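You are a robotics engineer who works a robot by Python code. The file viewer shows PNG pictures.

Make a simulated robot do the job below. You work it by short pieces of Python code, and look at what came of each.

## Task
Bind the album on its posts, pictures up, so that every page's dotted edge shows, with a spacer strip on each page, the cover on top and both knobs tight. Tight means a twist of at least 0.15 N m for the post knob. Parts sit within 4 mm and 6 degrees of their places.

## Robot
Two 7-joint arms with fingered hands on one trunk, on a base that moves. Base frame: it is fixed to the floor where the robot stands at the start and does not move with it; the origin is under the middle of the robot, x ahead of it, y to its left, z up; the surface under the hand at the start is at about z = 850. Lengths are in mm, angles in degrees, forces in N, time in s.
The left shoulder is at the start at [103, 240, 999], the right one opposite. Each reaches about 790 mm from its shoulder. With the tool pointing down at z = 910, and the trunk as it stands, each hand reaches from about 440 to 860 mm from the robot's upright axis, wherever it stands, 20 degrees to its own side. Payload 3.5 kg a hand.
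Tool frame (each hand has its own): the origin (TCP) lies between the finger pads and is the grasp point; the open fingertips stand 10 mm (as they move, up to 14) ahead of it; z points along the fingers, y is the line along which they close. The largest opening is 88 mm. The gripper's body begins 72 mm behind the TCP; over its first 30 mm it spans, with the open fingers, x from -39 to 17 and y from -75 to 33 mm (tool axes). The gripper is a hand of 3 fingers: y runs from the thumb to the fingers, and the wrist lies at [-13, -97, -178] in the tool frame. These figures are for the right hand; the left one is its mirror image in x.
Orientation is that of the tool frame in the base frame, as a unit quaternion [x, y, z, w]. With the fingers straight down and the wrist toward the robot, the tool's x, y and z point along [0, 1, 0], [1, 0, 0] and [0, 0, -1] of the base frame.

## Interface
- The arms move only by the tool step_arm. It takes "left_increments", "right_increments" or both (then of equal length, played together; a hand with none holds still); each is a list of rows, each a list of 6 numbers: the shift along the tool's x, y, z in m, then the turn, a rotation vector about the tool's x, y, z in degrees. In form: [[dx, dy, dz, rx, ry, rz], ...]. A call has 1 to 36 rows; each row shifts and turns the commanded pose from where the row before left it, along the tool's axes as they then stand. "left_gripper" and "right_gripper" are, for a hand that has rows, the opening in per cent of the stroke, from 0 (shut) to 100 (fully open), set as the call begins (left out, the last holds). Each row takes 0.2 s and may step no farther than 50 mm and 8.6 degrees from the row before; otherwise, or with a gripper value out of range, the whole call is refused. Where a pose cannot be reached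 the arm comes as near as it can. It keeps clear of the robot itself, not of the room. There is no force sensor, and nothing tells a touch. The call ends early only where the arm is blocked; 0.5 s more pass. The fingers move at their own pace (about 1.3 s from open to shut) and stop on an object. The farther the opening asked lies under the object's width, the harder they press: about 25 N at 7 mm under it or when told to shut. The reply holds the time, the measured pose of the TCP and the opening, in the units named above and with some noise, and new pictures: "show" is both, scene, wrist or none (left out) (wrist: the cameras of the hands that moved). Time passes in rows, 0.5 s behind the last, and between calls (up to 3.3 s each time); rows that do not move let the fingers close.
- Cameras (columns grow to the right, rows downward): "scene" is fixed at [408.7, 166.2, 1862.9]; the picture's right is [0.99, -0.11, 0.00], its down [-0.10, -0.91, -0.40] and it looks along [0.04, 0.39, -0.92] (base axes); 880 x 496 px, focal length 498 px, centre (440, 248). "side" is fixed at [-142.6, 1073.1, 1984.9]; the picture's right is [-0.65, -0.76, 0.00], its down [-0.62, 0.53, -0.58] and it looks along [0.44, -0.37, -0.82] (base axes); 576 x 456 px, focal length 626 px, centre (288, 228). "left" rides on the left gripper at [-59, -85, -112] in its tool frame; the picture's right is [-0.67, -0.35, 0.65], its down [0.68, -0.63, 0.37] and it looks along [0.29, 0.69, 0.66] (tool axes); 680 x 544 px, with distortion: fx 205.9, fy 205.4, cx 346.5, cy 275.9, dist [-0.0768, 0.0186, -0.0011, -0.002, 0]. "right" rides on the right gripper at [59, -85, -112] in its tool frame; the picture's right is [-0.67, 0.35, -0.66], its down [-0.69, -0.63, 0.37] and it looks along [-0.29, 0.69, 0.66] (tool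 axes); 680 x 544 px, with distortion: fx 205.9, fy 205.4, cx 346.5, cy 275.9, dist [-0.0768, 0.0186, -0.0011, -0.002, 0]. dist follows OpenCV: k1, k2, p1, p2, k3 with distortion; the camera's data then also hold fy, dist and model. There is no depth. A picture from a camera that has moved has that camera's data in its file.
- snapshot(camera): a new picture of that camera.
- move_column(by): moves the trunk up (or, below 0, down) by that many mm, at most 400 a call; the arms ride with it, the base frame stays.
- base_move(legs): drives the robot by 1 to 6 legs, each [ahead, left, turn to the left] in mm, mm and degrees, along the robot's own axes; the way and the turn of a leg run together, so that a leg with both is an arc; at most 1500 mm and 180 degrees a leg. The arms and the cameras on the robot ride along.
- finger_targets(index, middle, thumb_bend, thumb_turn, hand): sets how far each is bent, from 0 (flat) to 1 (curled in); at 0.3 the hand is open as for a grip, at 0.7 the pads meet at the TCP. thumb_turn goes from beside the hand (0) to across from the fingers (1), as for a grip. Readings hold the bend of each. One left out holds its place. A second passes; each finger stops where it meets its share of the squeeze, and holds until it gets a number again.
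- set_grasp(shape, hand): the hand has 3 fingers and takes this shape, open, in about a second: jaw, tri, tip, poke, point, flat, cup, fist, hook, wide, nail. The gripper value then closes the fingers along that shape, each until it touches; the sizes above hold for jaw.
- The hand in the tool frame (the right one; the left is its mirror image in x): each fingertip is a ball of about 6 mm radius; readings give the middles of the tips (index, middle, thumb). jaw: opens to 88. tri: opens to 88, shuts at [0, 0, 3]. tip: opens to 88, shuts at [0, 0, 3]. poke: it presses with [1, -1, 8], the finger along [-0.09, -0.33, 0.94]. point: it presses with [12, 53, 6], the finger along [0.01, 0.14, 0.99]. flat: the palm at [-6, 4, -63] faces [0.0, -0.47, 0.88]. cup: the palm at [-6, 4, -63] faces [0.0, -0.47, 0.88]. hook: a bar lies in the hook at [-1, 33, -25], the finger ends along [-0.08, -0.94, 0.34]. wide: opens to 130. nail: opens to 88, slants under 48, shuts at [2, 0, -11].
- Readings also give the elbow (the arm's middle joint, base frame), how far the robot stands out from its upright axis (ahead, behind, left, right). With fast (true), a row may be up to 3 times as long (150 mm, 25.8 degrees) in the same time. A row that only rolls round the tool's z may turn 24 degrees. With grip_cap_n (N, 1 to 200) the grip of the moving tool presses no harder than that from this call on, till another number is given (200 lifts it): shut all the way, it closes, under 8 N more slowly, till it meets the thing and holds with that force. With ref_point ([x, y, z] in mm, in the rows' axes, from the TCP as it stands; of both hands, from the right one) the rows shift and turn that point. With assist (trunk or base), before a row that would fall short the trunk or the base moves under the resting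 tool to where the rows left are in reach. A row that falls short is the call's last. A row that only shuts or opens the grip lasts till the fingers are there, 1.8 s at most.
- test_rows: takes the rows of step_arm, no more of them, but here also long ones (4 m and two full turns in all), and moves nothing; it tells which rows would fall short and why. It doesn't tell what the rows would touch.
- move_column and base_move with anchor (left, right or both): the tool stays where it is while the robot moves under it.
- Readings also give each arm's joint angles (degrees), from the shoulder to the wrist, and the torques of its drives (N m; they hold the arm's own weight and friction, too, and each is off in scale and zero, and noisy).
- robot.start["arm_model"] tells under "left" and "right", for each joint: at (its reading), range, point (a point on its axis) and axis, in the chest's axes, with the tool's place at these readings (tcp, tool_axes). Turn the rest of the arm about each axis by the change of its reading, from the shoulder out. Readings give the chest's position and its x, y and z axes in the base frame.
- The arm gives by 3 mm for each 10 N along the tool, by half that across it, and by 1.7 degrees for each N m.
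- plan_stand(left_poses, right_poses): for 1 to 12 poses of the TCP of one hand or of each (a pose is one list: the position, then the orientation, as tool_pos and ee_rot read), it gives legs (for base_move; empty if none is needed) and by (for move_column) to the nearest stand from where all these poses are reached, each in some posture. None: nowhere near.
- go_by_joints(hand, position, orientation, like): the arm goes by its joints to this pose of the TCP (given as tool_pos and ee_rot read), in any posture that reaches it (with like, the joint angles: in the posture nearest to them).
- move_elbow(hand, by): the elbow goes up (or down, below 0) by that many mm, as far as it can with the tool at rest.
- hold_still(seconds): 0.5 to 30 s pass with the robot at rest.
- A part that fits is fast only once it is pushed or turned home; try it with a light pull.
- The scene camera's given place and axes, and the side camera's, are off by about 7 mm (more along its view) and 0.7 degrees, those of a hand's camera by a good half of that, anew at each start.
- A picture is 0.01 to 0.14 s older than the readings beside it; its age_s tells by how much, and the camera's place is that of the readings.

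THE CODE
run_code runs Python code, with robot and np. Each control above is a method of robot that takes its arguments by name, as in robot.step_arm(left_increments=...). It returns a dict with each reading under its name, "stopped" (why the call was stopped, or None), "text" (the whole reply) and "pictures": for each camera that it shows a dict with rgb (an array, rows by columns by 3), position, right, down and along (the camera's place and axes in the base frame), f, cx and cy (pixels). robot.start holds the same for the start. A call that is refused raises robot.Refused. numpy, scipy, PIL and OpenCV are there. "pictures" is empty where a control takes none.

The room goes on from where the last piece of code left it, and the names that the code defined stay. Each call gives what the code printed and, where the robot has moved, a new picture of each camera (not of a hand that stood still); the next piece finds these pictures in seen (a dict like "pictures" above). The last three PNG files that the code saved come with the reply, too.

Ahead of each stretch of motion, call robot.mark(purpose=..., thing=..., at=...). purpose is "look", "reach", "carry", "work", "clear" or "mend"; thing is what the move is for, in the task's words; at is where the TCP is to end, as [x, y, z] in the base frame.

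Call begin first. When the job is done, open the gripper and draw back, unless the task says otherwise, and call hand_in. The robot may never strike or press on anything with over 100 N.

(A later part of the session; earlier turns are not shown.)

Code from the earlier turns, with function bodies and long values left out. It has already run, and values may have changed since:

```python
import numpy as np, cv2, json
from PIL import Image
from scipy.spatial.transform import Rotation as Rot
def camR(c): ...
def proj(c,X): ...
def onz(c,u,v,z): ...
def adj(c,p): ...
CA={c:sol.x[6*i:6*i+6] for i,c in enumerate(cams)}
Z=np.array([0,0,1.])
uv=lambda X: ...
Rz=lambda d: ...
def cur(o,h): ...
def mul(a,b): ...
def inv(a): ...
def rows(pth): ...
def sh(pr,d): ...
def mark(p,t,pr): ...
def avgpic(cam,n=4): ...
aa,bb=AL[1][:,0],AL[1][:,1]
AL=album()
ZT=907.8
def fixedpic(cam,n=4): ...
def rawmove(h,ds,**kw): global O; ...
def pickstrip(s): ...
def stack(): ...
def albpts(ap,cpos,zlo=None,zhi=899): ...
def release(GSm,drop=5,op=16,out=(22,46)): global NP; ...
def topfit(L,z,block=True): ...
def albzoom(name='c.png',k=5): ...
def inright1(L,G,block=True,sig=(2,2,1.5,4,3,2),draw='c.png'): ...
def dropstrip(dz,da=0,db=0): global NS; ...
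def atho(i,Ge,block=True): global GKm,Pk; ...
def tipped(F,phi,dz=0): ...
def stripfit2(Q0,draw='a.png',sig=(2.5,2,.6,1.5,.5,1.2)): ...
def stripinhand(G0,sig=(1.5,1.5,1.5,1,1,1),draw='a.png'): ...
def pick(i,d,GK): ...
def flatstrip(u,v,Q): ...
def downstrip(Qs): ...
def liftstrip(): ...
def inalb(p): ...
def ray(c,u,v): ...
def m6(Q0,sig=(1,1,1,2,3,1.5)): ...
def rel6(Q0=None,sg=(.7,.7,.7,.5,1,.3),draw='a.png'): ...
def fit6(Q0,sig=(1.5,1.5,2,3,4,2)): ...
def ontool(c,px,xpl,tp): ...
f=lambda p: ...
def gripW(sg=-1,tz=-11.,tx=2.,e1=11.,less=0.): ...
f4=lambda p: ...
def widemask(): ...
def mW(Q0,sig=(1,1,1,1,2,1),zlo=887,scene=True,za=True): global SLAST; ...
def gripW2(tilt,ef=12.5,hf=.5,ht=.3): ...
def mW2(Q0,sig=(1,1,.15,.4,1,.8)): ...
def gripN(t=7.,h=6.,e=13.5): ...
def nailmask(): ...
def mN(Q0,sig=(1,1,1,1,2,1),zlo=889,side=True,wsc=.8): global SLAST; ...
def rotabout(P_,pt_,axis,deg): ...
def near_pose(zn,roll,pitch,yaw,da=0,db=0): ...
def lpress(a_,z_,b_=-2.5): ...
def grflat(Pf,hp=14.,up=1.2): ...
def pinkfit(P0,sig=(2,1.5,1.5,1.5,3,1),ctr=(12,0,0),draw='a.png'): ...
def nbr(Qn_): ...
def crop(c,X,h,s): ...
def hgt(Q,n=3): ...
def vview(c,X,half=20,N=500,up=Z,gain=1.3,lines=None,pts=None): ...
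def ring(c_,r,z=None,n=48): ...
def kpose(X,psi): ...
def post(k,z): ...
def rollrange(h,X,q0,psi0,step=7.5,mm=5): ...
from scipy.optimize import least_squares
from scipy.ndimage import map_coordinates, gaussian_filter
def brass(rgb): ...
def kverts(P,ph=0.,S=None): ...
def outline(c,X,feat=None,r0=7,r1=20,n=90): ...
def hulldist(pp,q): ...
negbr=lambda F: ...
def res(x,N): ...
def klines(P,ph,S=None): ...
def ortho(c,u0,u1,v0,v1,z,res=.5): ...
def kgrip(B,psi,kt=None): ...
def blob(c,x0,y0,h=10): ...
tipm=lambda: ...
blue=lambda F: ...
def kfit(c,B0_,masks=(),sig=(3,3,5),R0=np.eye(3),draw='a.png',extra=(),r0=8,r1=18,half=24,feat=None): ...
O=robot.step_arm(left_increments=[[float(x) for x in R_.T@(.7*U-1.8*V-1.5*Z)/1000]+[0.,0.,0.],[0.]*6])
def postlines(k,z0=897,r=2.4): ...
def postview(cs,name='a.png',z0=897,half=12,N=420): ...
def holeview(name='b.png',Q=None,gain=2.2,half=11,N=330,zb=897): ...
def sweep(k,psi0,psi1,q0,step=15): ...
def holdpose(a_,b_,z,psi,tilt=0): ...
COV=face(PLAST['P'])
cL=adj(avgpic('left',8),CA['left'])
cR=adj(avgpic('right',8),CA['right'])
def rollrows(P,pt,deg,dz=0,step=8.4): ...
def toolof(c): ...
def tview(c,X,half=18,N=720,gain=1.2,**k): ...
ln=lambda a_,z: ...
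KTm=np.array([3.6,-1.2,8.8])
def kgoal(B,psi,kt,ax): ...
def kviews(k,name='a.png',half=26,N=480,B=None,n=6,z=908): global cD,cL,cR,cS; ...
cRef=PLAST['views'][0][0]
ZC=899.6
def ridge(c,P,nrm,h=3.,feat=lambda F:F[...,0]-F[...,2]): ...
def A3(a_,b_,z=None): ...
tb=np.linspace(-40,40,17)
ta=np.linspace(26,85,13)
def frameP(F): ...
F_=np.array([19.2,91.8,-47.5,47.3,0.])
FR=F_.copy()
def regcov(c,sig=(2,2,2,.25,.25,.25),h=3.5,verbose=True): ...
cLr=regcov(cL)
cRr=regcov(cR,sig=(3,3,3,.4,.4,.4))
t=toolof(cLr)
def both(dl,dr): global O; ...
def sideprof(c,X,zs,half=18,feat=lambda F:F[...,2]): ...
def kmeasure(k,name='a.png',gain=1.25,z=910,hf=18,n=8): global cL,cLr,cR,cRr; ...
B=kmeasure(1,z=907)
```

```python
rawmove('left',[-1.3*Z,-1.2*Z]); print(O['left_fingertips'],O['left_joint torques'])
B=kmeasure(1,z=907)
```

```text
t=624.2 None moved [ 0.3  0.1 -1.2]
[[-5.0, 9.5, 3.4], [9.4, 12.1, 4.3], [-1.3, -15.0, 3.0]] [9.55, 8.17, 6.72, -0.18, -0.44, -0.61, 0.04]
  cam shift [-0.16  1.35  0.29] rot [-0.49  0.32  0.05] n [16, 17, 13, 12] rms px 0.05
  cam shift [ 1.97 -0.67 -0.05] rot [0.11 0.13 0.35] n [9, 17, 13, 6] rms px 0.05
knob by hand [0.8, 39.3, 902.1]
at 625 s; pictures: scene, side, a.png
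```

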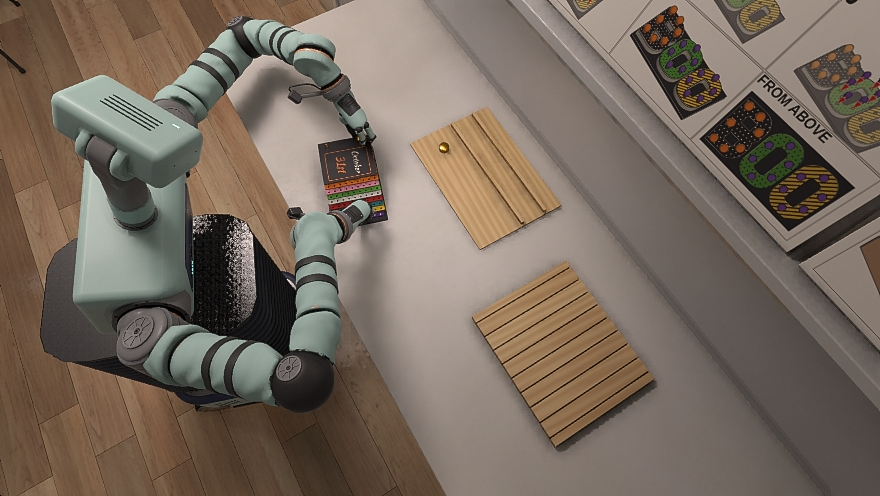

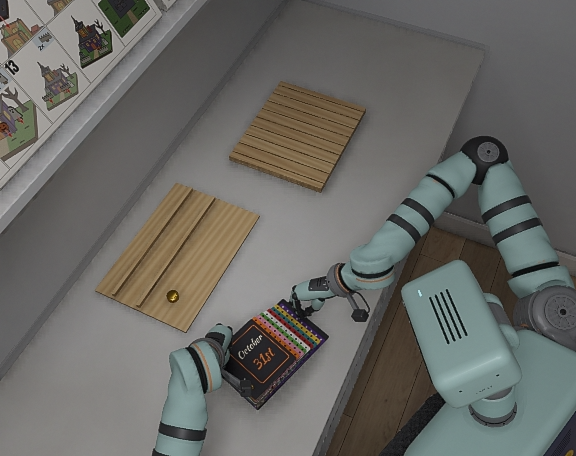

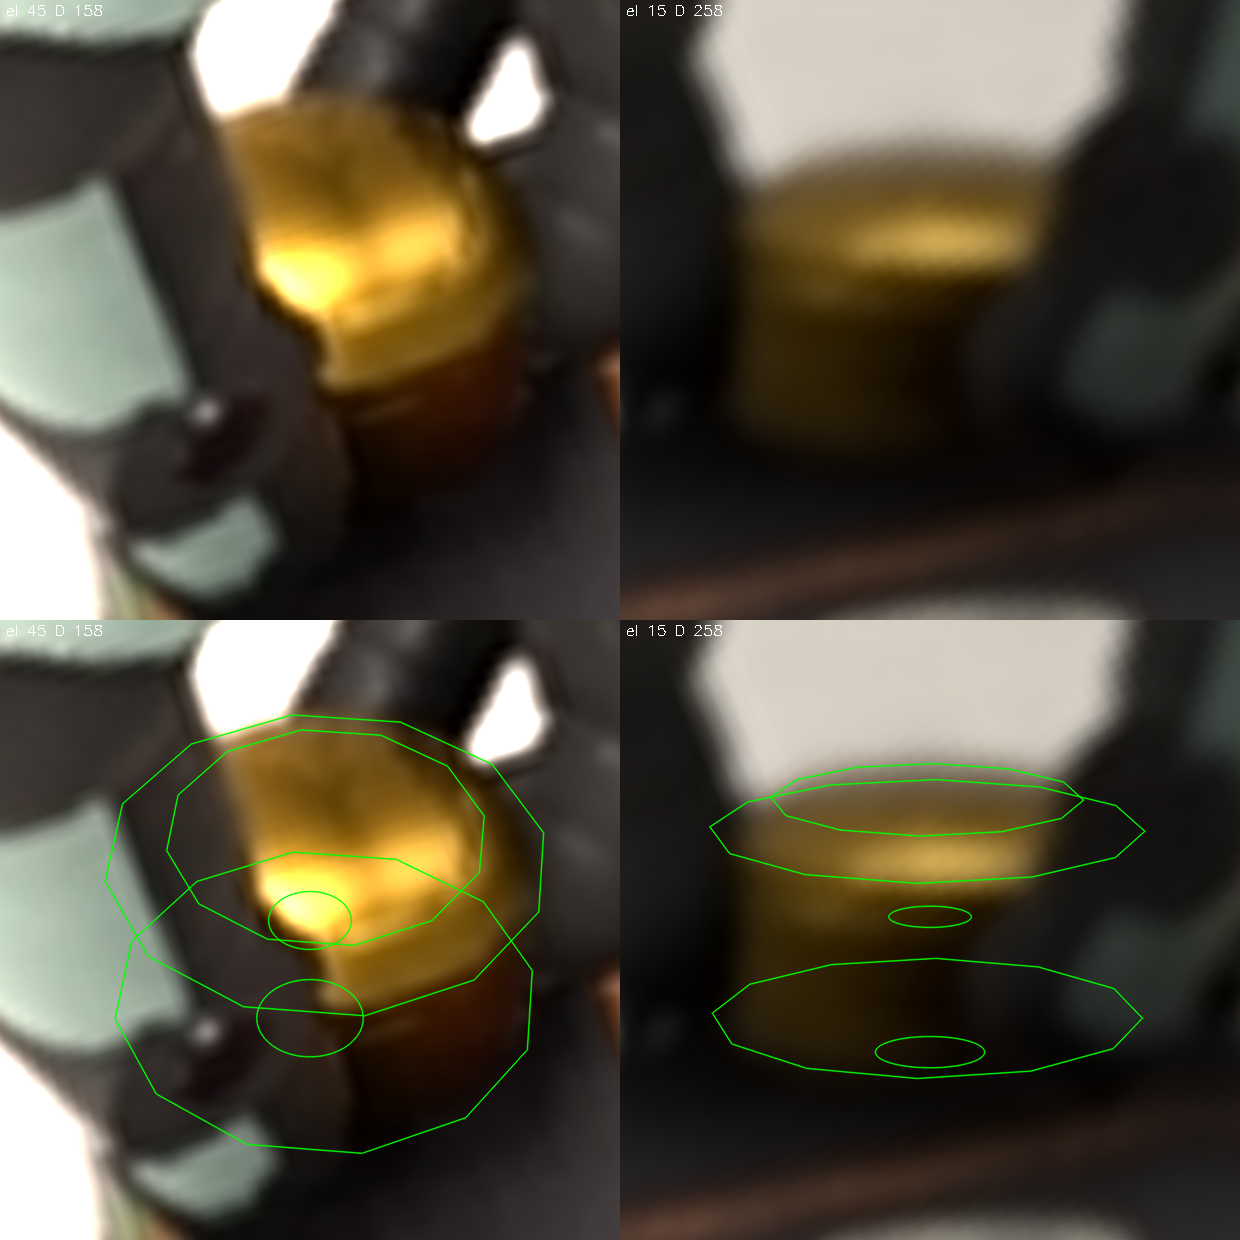

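```python
def ktop(c,k,lo=905,hi=922):
    """height of the knob's top outline in the right camera's side view (relative measure)"""
    X=post(k,910); w=X-c['position']; r=np.cross(w,Z); r/=np.linalg.norm(r); zs=np.arange(lo,hi,.05); F=c['rgb'][...,2].astype(np.float32); out=[]
    for t in(-3,-1,1,3):
        px=proj(c,np.r_[X[:2],0]+t*r+zs[:,None]*Z); v=map_coordinates(F,[px[:,1],px[:,0]],order=3); top=v[-20:].mean(); base=v.min(); j=np.where(v<(top+base)/2)[0].max(); out.append(zs[j])
    return np.round(np.mean(out),2)
cR0=cRr; print('top before',ktop(cR0,1))
rawmove('left',[-.3*aa+.3*bb-.9*Z,-.9*Z]); print(O['left_fingertips'],O['left_joint torques'])
B=kmeasure(1,z=907,gain=1.6); print('top',ktop(dict(cR0,rgb=cR['rgb']),1))
```

```text
top before 916.2
t=625.1 None moved [-1.   0.8 -1.1]
[[-6.6, 10.0, 3.7], [9.5, 11.9, 2.8], [-1.1, -16.2, 2.2]] [8.18, 7.42, 5.23, -0.89, -0.82, -0.38, -0.08]
  cam shift [ 0.11  0.52 -1.11] rot [-0.5   0.27  0.21] n [16, 17, 13, 12] rms px 0.05
  cam shift [ 2.7  -1.61  1.01] rot [-0.08  0.    0.24] n [9, 17, 13, 0] rms px 0.04
knob by hand [0.5, 39.6, 901.6]
top 916.14
at 626 s; pictures: scene, side, a.png
```

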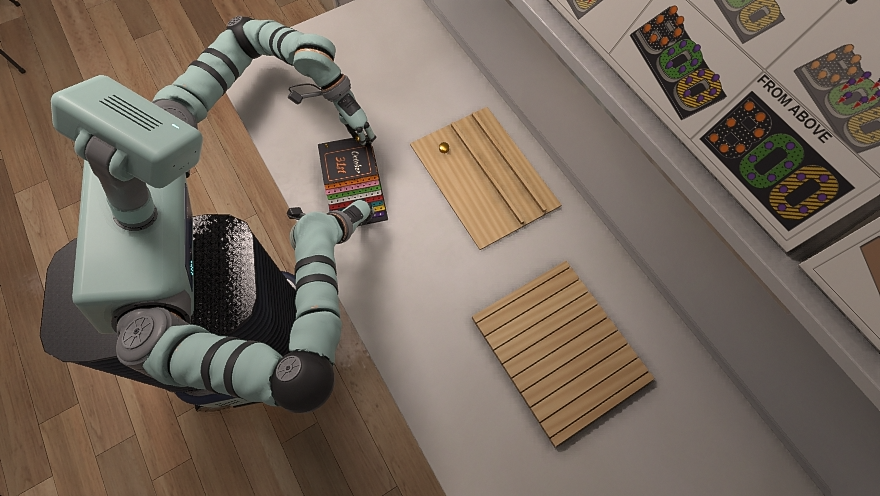

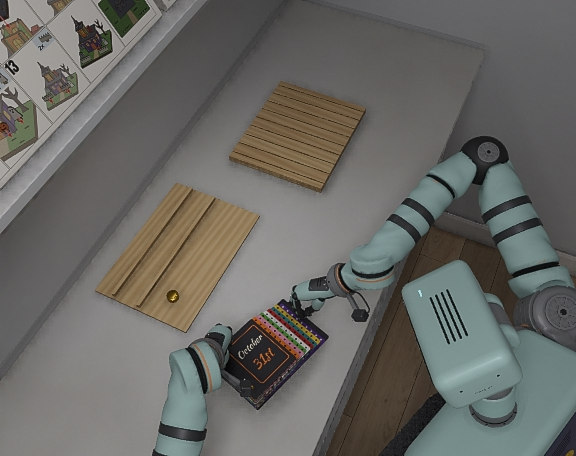

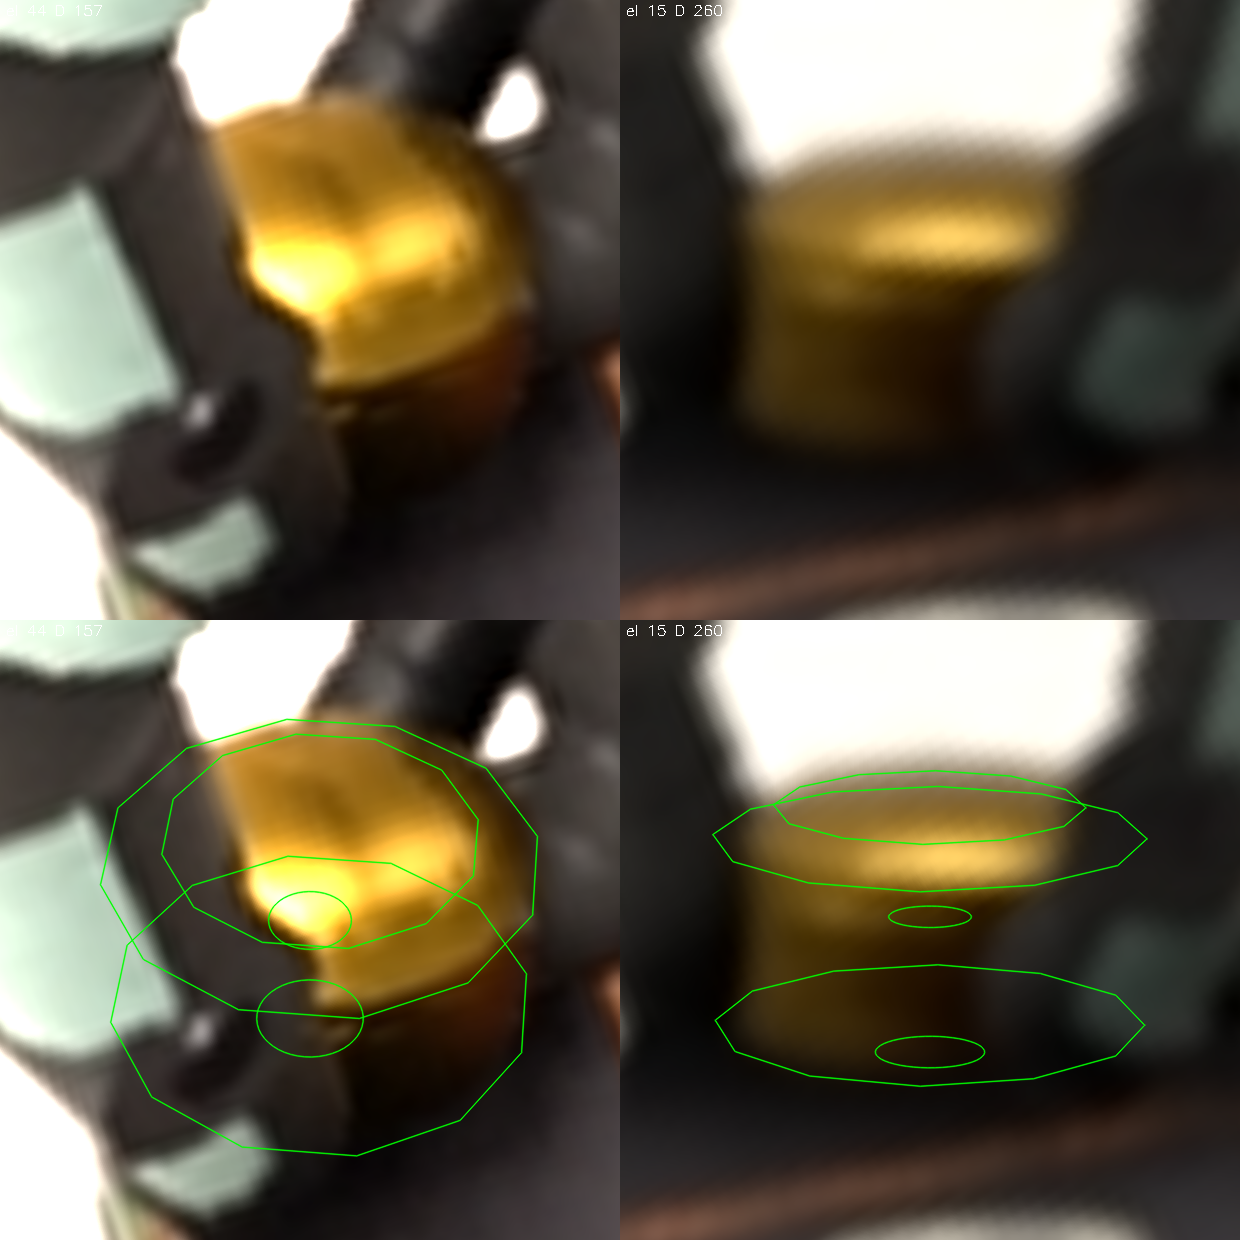

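```python
mark('reach','knob',kgrip(post(1,902),-35,np.array([2.5,0,11.])))
rawmove('left',[2*Z,1*Z,0*Z,0*Z],left_gripper=34); print(O['left_fingertips'],O['left_joint torques'])
B=kmeasure(1,z=907,gain=1.4); print('top',ktop(dict(cR0,rgb=cR['rgb']),1))
```

```text
t=627.1 None moved [-0.5  0.8  1.3]
[[-5.2, 21.2, 4.1], [9.0, 20.1, 4.2], [0.2, -22.6, 2.3]] [9.53, 6.96, 6.0, 0.21, -0.03, -0.29, 0.1]
  cam shift [ 0.35  0.86 -0.59] rot [-0.54  0.27  0.16] n [17, 17, 13, 12] rms px 0.03
  cam shift [ 2.55 -1.59  1.04] rot [-0.09  0.02  0.2 ] n [9, 17, 13, 0] rms px 0.04
knob by hand [-0.1, 39.8, 903.6]
top 916.22
at 627 s; pictures: scene, left, side, a.png
```

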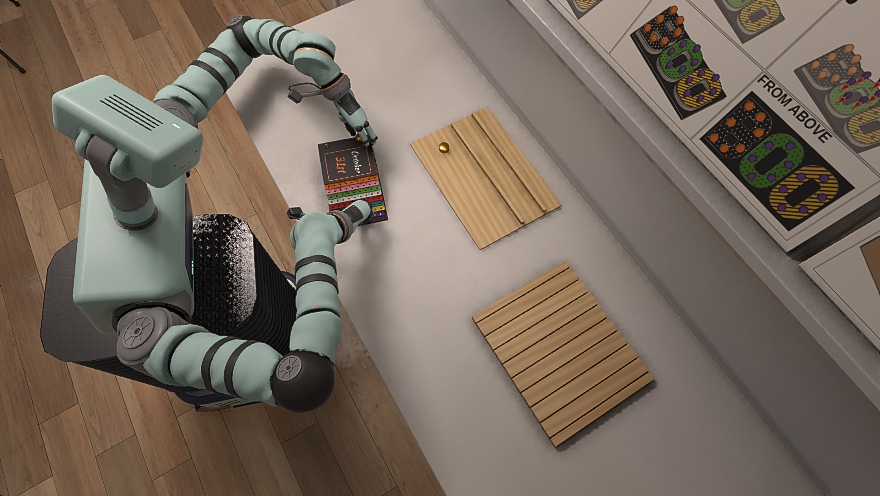

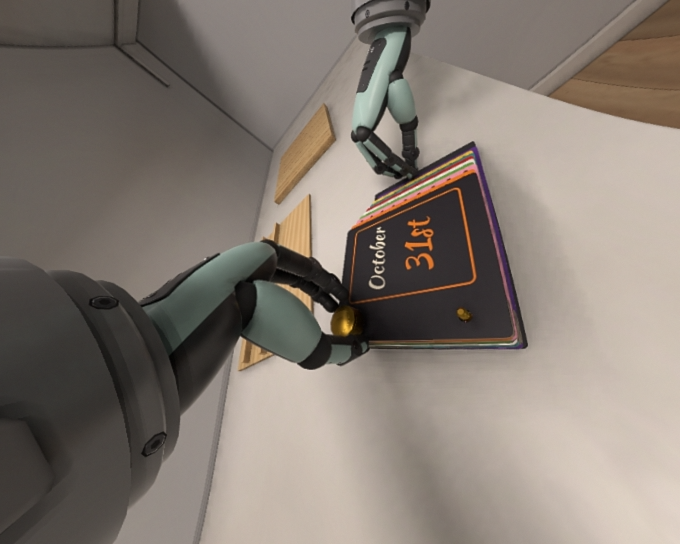

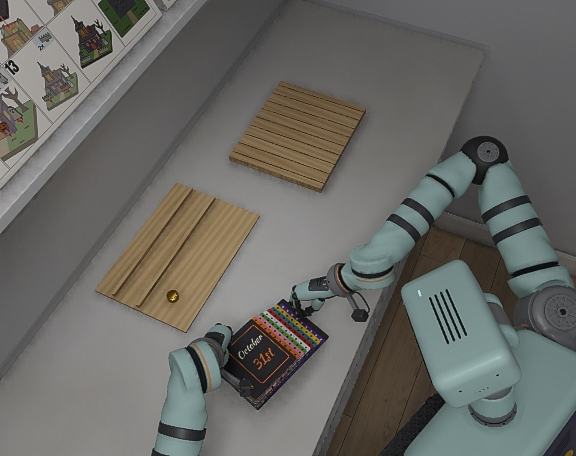

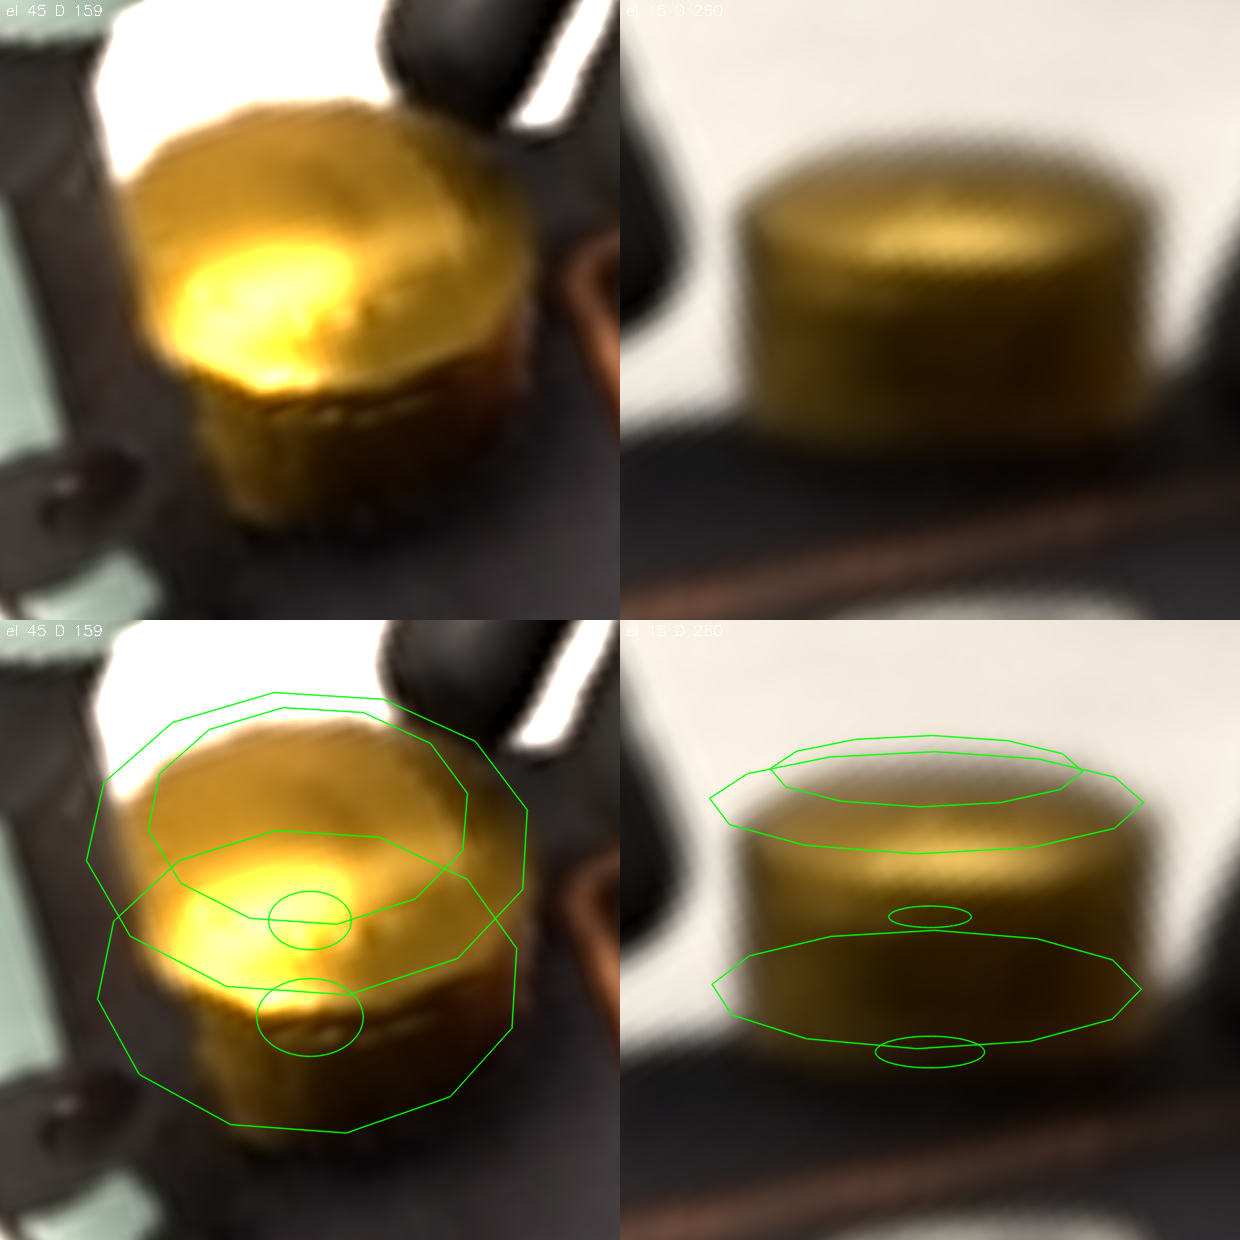

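```python
KC=np.array([2.8,-.6,10.5])
R_=cur(O,'left')[1]
O=robot.step_arm(left_increments=[[float(x) for x in R_.T@(.7*Z)/1000]+[0.,0.,0.]]+[[0.]*6]*2,left_gripper=0,grip_cap_n=18); print(O['t'],O['left_fingertips'],O['left_opening'])
def twist(deg,dz=0,dz0=0,step=8.4,ease=True,KC_=None,**kw):
    """clockwise about the upright through the knob's middle"""
    global O
    a=cur(O,'left'); pt=a[0]+a[1]@(KC if KC_ is None else KC_); n=int(np.ceil(abs(deg)/step+(1 if ease else 0))); w=np.ones(n)
    if ease and n>3: w[0]=w[-1]=.5
    f=np.r_[0,np.cumsum(w)/w.sum()]; pp=[sh(rotabout(a,pt,-Z,deg*x),(dz*x+dz0*min(1,j/2))*Z) for j,x in enumerate(f)]; rr=rows(pp)
    for s0 in range(0,len(rr),36):
        O=robot.step_arm(left_increments=rr[s0:s0+36],**(kw if s0==0 else {}))
        if O['stopped']: print('STOPPED',O['stopped']); break
    c=cur(O,'left'); y=c[1][:,1]; print(f't={O["t"]} psi {np.degrees(np.arctan2(-y@bb,y@aa))%360:.1f} centre',inalb(c[0]+c[1]@KC),'err',np.degrees(Rot.from_matrix(pp[-1][1].T@c[1]).as_rotvec()).round(1),'tips',O['left_fingertips'],'open',O['left_opening'],'\n  q',O['left_joint angles'],'tq',O['left_joint torques'],[l for l in O['text'].split('\n') if 'allow' in l or 'short' in l])
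a=cur(O,'left'); print(inalb(a[0]+a[1]@KC))
mark('work','knob',(a[0]-2.5*Z,a[1]))
twist(170,-1.,-1.3)
B=kmeasure(1,z=907,gain=1.4); print('top',ktop(dict(cR0,rgb=cR['rgb']),1))
```

```text
628.6 [[-5.1, 10.9, 3.4], [10.0, 13.8, 2.5], [-0.2, -15.5, 2.0]] 14.6
[0.0, 41.0, 902.1]
t=634.0 psi 135.3 centre [1.3, 40.5, 900.8] err [ 0.  -0.2  0.1] tips [[-4.1, 9.0, 2.6], [9.6, 11.4, 3.5], [-2.7, -12.6, 2.4]] open 10.6 
  q [134.4, 50.2, -112.3, 82.8, -111.0, 145.5, -53.7] tq [14.73, 2.28, 5.63, -2.19, 0.28, 0.4, -0.01] ["left joints allow a turn about the tool's z of: [170.0, -180.0]"]
  cam shift [ 0.84 -0.6   1.45] rot [-0.17  0.09  0.  ] n [0, 2, 4, 0] rms px 0.18
Traceback (most recent call last):
  File "code393", line 18, in <module>
    B=kmeasure(1,z=907,gain=1.4); print('top',ktop(dict(cR0,rgb=cR['rgb']),1))
  File "code388", line 19, in kmeasure
    cL=adj(avgpic('left',n),CA['left']); cR=adj(avgpic('right',n),CA['right']); cLr=regcov(cL); cRr=regcov(cR,sig=(3,3,3,.4,.4,.4))
                                                                                                    ~~~~~~^^^^^^^^^^^^^^^^^^^^^^^^^
  File "code387", line 23, in regcov
    r=least_squares(f,x,loss='soft_l1'); x=r.x
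  File "code387", line 22, in f
    cc=mk(x); return np.r_[np.concatenate([np.array([(onz(cc,q[0],q[1],ZC)-p_)@n_ for q,p_ in zip(px,P)])/(.2*m) for px,P,n_,m in ob if len(px)]),x/np.array(sig)]
                           ~~~~~~~~~~~~~~^^^^^^^^^^^^^^^^^^^^^^^^^^^^^^^^^^^^^^^^^^^^^^^^^^^^^^^^^^^^^^^^^^^^^^^^^^^^^^^^^^^^^^^^^^^^^^^^^^^^^^^^
ValueError: need at least one array to concatenate
at 635 s; pictures: scene, left, side
```

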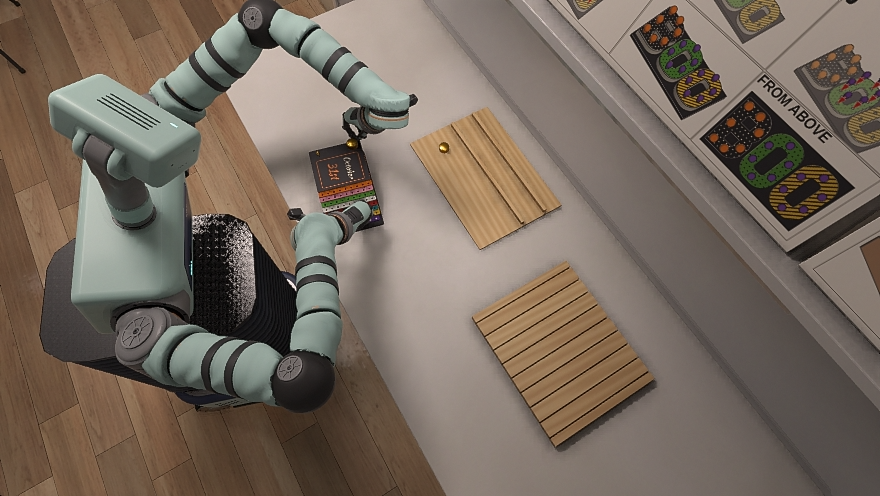

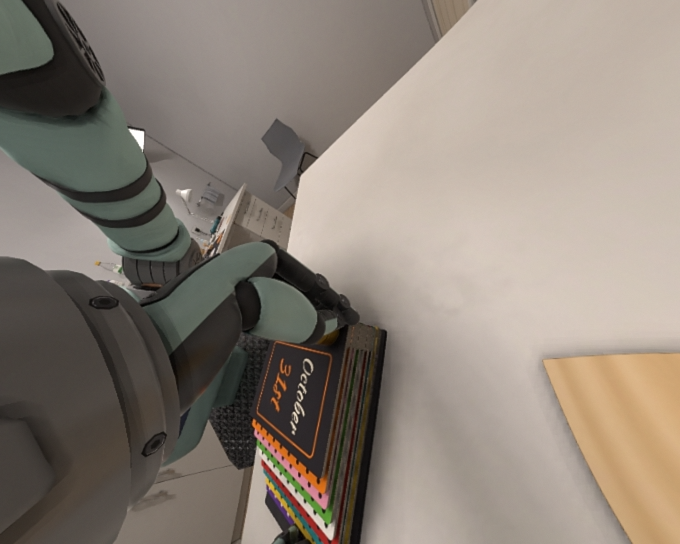

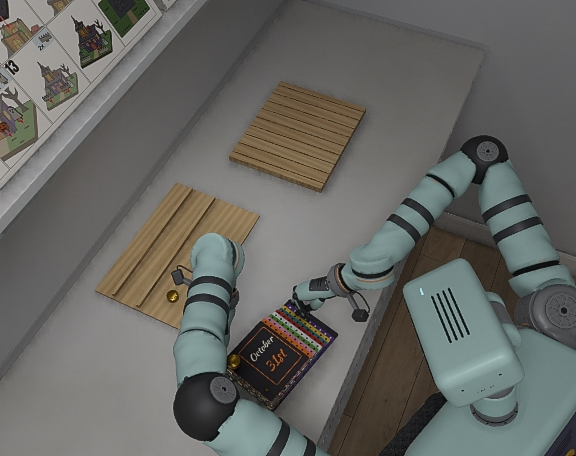

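```python
cL=adj(avgpic('left',6),CA['left']); cR=adj(avgpic('right',6),CA['right']); cS=fixedpic('scene'); cD=fixedpic('side')
Image.fromarray(np.clip(cR['rgb']*1.2,0,255).astype(np.uint8)).resize((1360,1088),Image.BICUBIC).save('b.png')
X=post(1,905)-8*bb+5*aa
Image.fromarray(np.vstack([np.hstack([vview(c,X,45,640,gain=1.5) for c in cs2]) for cs2 in((cL,cR),(cS,cD))])).save('a.png')
Image.fromarray(np.hstack([vview(c,A3(np.array(80.),np.array(0.),880),150,900,gain=1.3) for c in(cS,cD)])).save('c.png')
print(O['text'])
```

```text
t: 634.0
left_tool_pos: [303.5, 858.0, 911.2]
left_ee_rot: [-0.435, 0.9, 0.006, -0.015]
left_opening: 10.6
left_shape: jaw
left_bend: [0.67, 0.65, 0.63, 1.0]
left_fingertips: [[-4.1, 9.0, 2.6], [9.6, 11.4, 3.5], [-2.7, -12.6, 2.4]]
left_joint angles: [134.4, 50.2, -112.3, 82.8, -111.0, 145.5, -53.7]
left_joint torques: [14.73, 2.28, 5.63, -2.19, 0.28, 0.4, -0.01]
left_elbow: [149.0, 961.2, 1157.7]
right_tool_pos: [284.5, 670.0, 863.6]
right_ee_rot: [0.444, 0.89, 0.086, -0.056]
right_opening: 0.0
right_shape: jaw
right_bend: [0.72, 0.72, 0.7, 1.0]
right_fingertips: [[3.2, -4.2, 0.3], [-9.6, 0.8, 0.6], [-1.9, 6.5, -1.0]]
right_joint angles: [122.3, 57.7, -94.2, 126.3, -137.8, 55.8, -108.7]
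right_joint torques: [12.24, 2.5, 1.41, 0.18, 0.36, 0.24, 0.1]
right_elbow: [212.6, 290.0, 1111.2]
left joints allow a turn about the tool's z of: [170.0, -180.0]
trunk travel left (down, up): [-95.0, 359.0]
robot x, y, heading: [-208.8, 614.5, 5.4]
stands out: [667.0, 265.0, 391.0, 426.0]
chest position: [-132.0, 621.6, 1006.3]
chest axes: [[0.9395, 0.0848, -0.3318], [-0.0901, 0.9959, -0.0007], [0.3304, 0.0306, 0.9433]]
at 635 s; pictures: b.png, a.png, c.png
```

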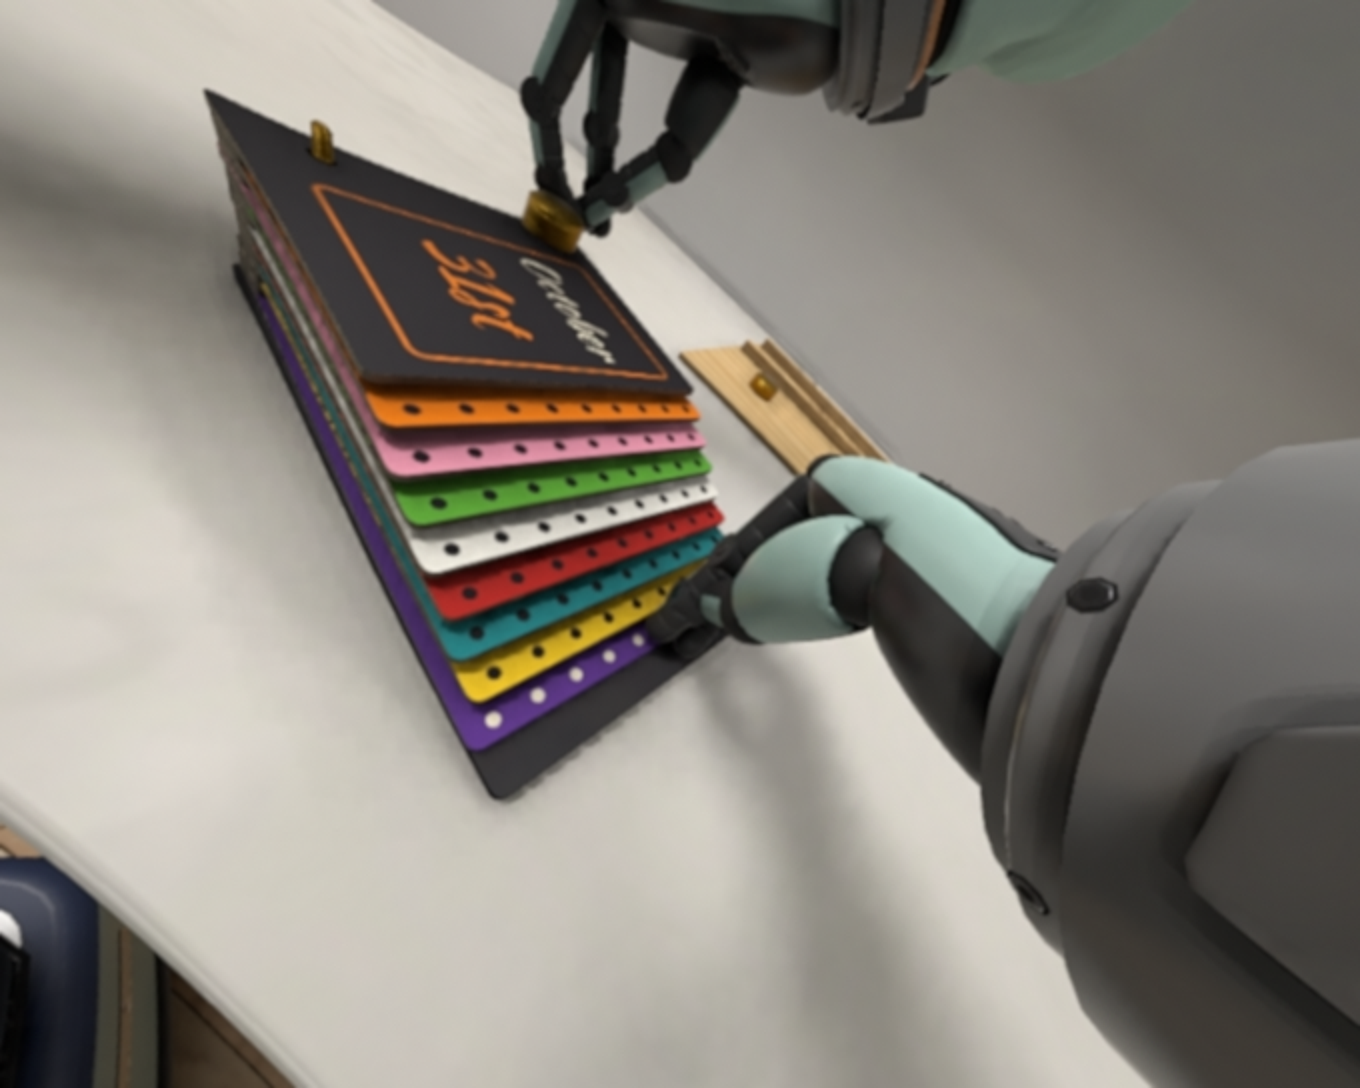

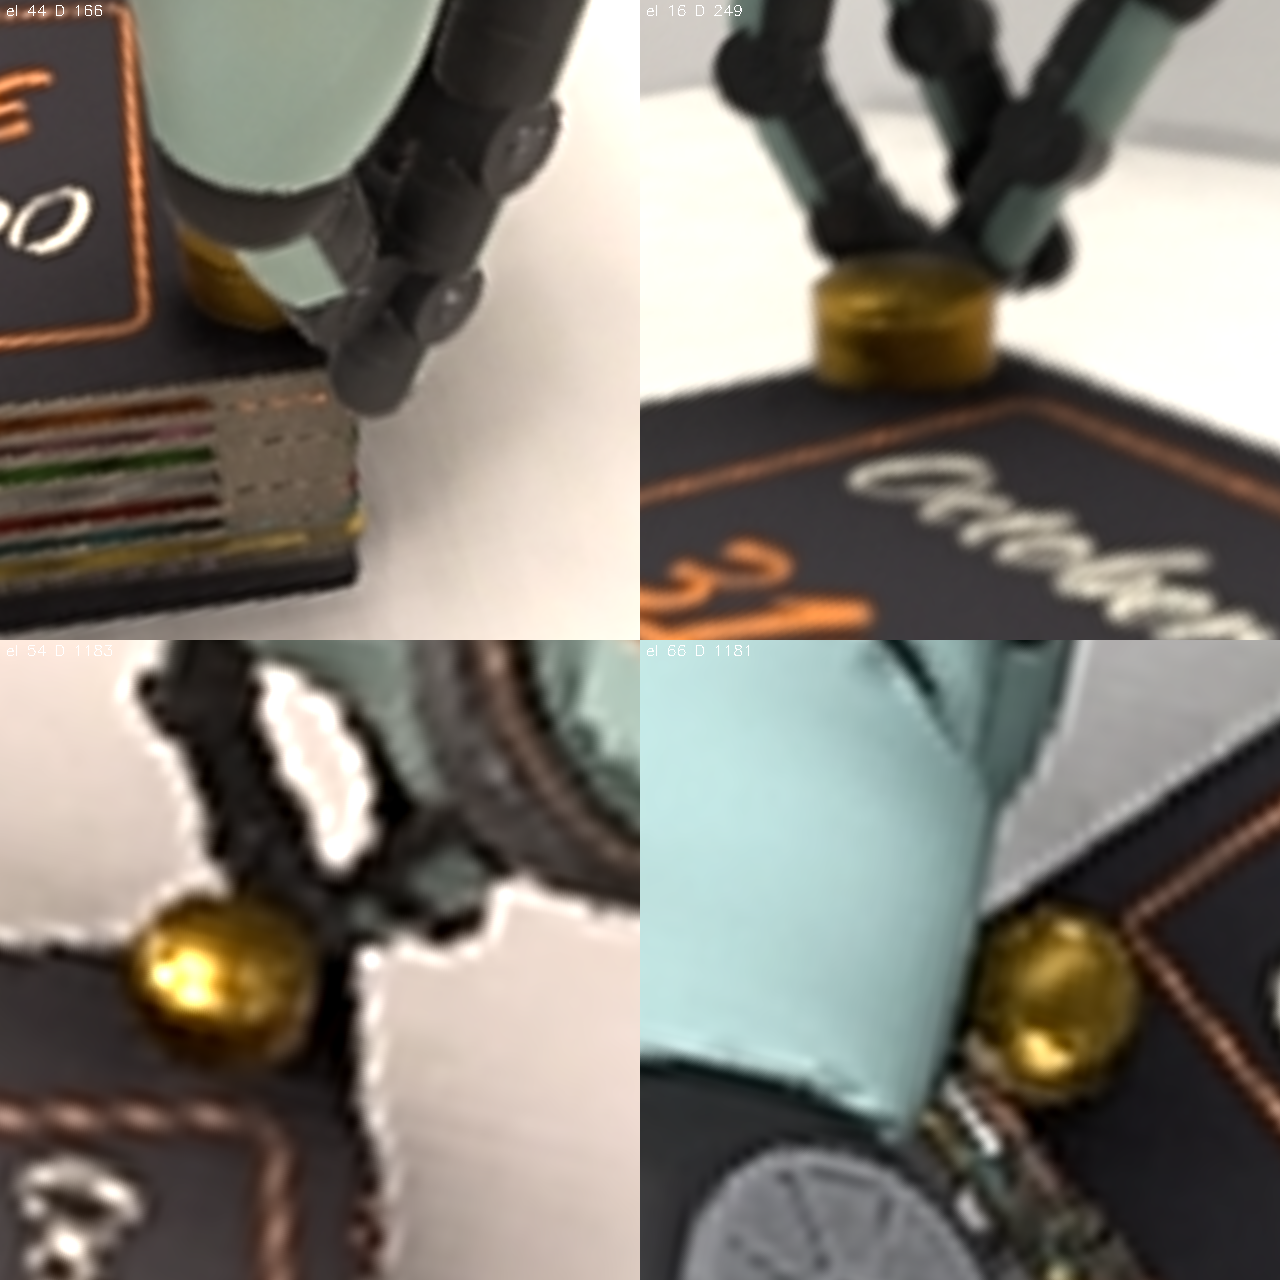

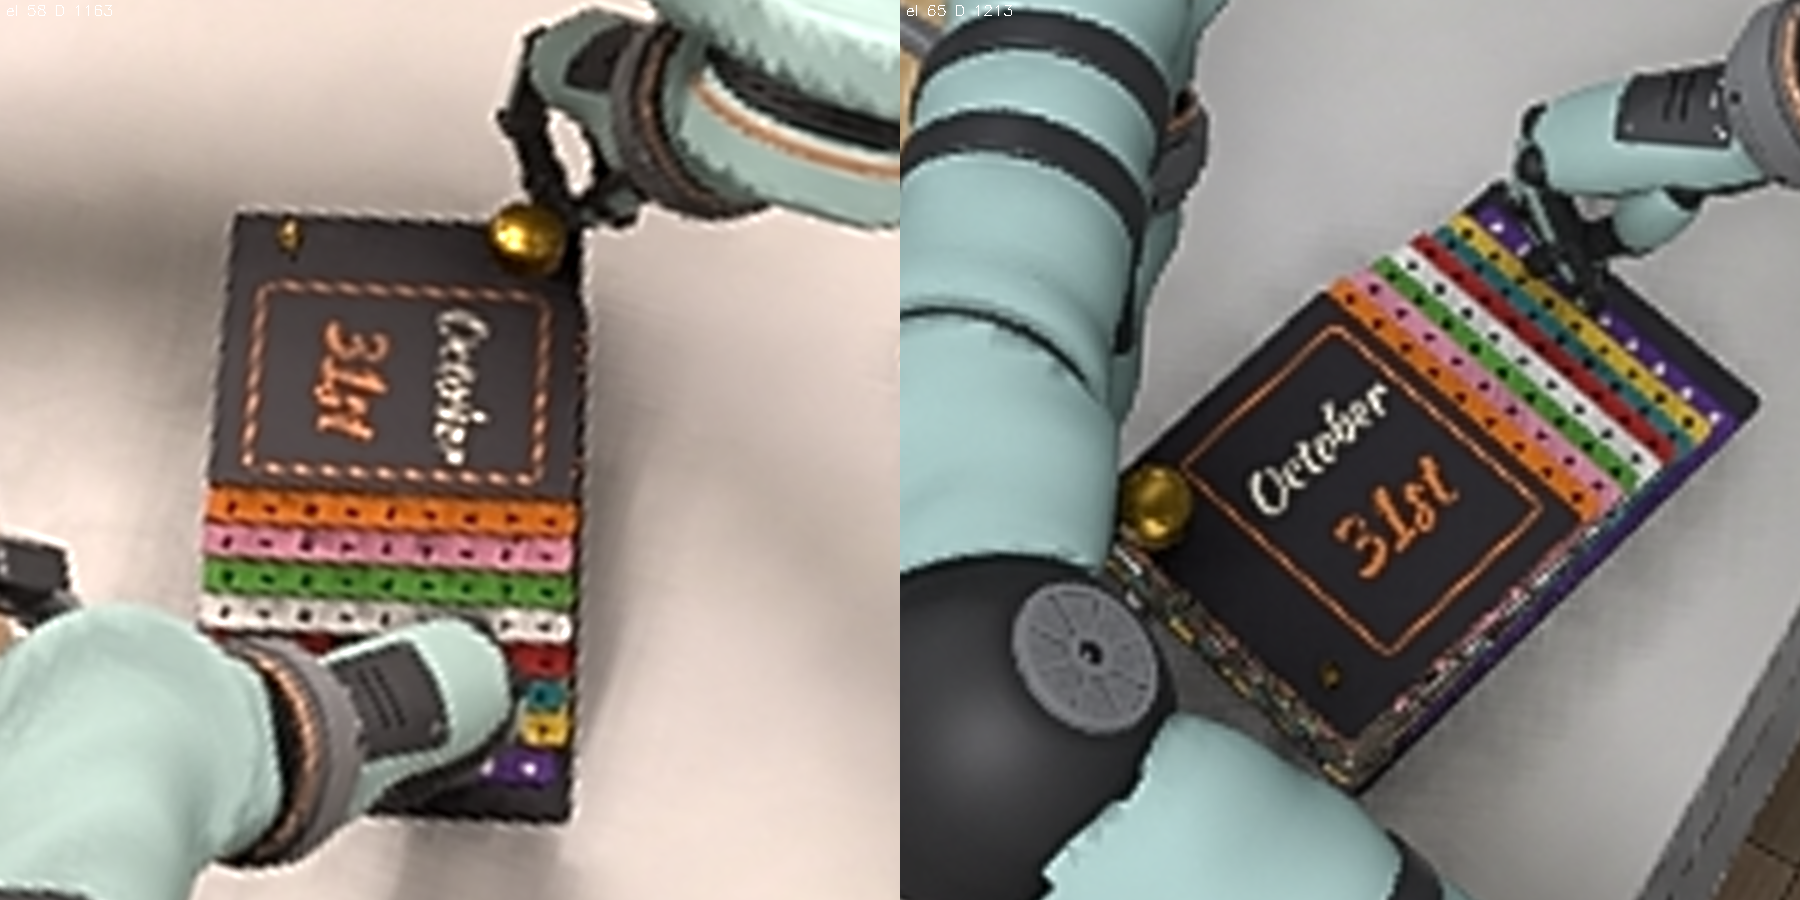

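```python
ALold=AL; COVrel=mul(inv(AL),COV)
# first guess from the near post and the board's free corners in the scene camera
pn=onz(cS,317.5,151.3,906); print(inalb(pn))
def setal(da,db,dyaw,base=None):
    global AL,aa,bb
    b_=base or AL; AL=(b_[0]+da*b_[1][:,0]+db*b_[1][:,1],Rz(dyaw)@b_[1]); aa,bb=AL[1][:,0],AL[1][:,1]
def orth(c,z=None,a0=-30,a1=205,res=.35,b0=75):
    A_,B_=np.meshgrid(np.arange(a0,a1,res),np.arange(b0,-b0,-res)); px=proj(c,A3(A_,B_,z).reshape(-1,3)).reshape(*A_.shape,2).astype(np.float32)
    return cv2.remap(c['rgb'].astype(np.float32),px[...,0],px[...,1],cv2.INTER_CUBIC)
def framescore(cs):
    s_=0
    for c in cs:
        F=c['rgb'][...,0].astype(np.float32)-c['rgb'][...,2]
        for P,n_ in frameP(FR):
            g=lambda Q:map_coordinates(F,proj(c,Q).T[::-1],order=1,mode='nearest'); s_+=np.minimum(g(P)-np.maximum(g(P+4.5*n_),g(P-4.5*n_)),40).sum()
    return s_
best=(-1e9,)
for da in np.arange(-4,20,1.5):
    for db in np.arange(-32,-6,1.5):
        for dy in np.arange(-3,9,1.5):
            setal(da,db,dy,ALold); s_=framescore([cS,cD])
            if s_>best[0]: best=(s_,da,db,dy)
from scipy.optimize import minimize
def obj(x): setal(*x,ALold); return -framescore([cS,cD])
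r=minimize(obj,best[1:],method='Nelder-Mead',options=dict(initial_simplex=np.array(best[1:])+np.r_[np.zeros((1,3)),np.eye(3)],xatol=.02,fatol=.1)); setal(*r.x,ALold); print(best,r.x,uv(AL[0]))
cRr=regcov(cR,sig=(3,3,3,.4,.4,.4)); print('top',ktop(cRr,1),'before',ktop(cR0,1) if False else 916.2)
ll=[ring(post(k,z),r_) for k in(0,1) for z,r_ in((ZT,2.4),(ZC,3.2))]+klines((post(1,ZC),np.eye(3)),0)
Image.fromarray(np.vstack([np.hstack([vview(c,post(k,906),20,480,gain=1.5,lines=ll if j else None) for c,k in((cRr,1),(cRr,0),(cS,1),(cD,1))]) for j in(0,1)])).save('a.png')
```

```text
[12.9, -60.2, 906.0]
(np.float32(1915.9766), np.float64(12.5), np.float64(-21.5), np.float64(3.0)) [ 11.84 -21.9    3.28] [572.56 657.04   0.  ]
  cam shift [ 0.7  -0.86 -0.01] rot [-0.   0.2  0.1] n [13, 17, 13, 13] rms px 0.06
top 915.86 before 916.2
at 635 s; pictures: a.png
```

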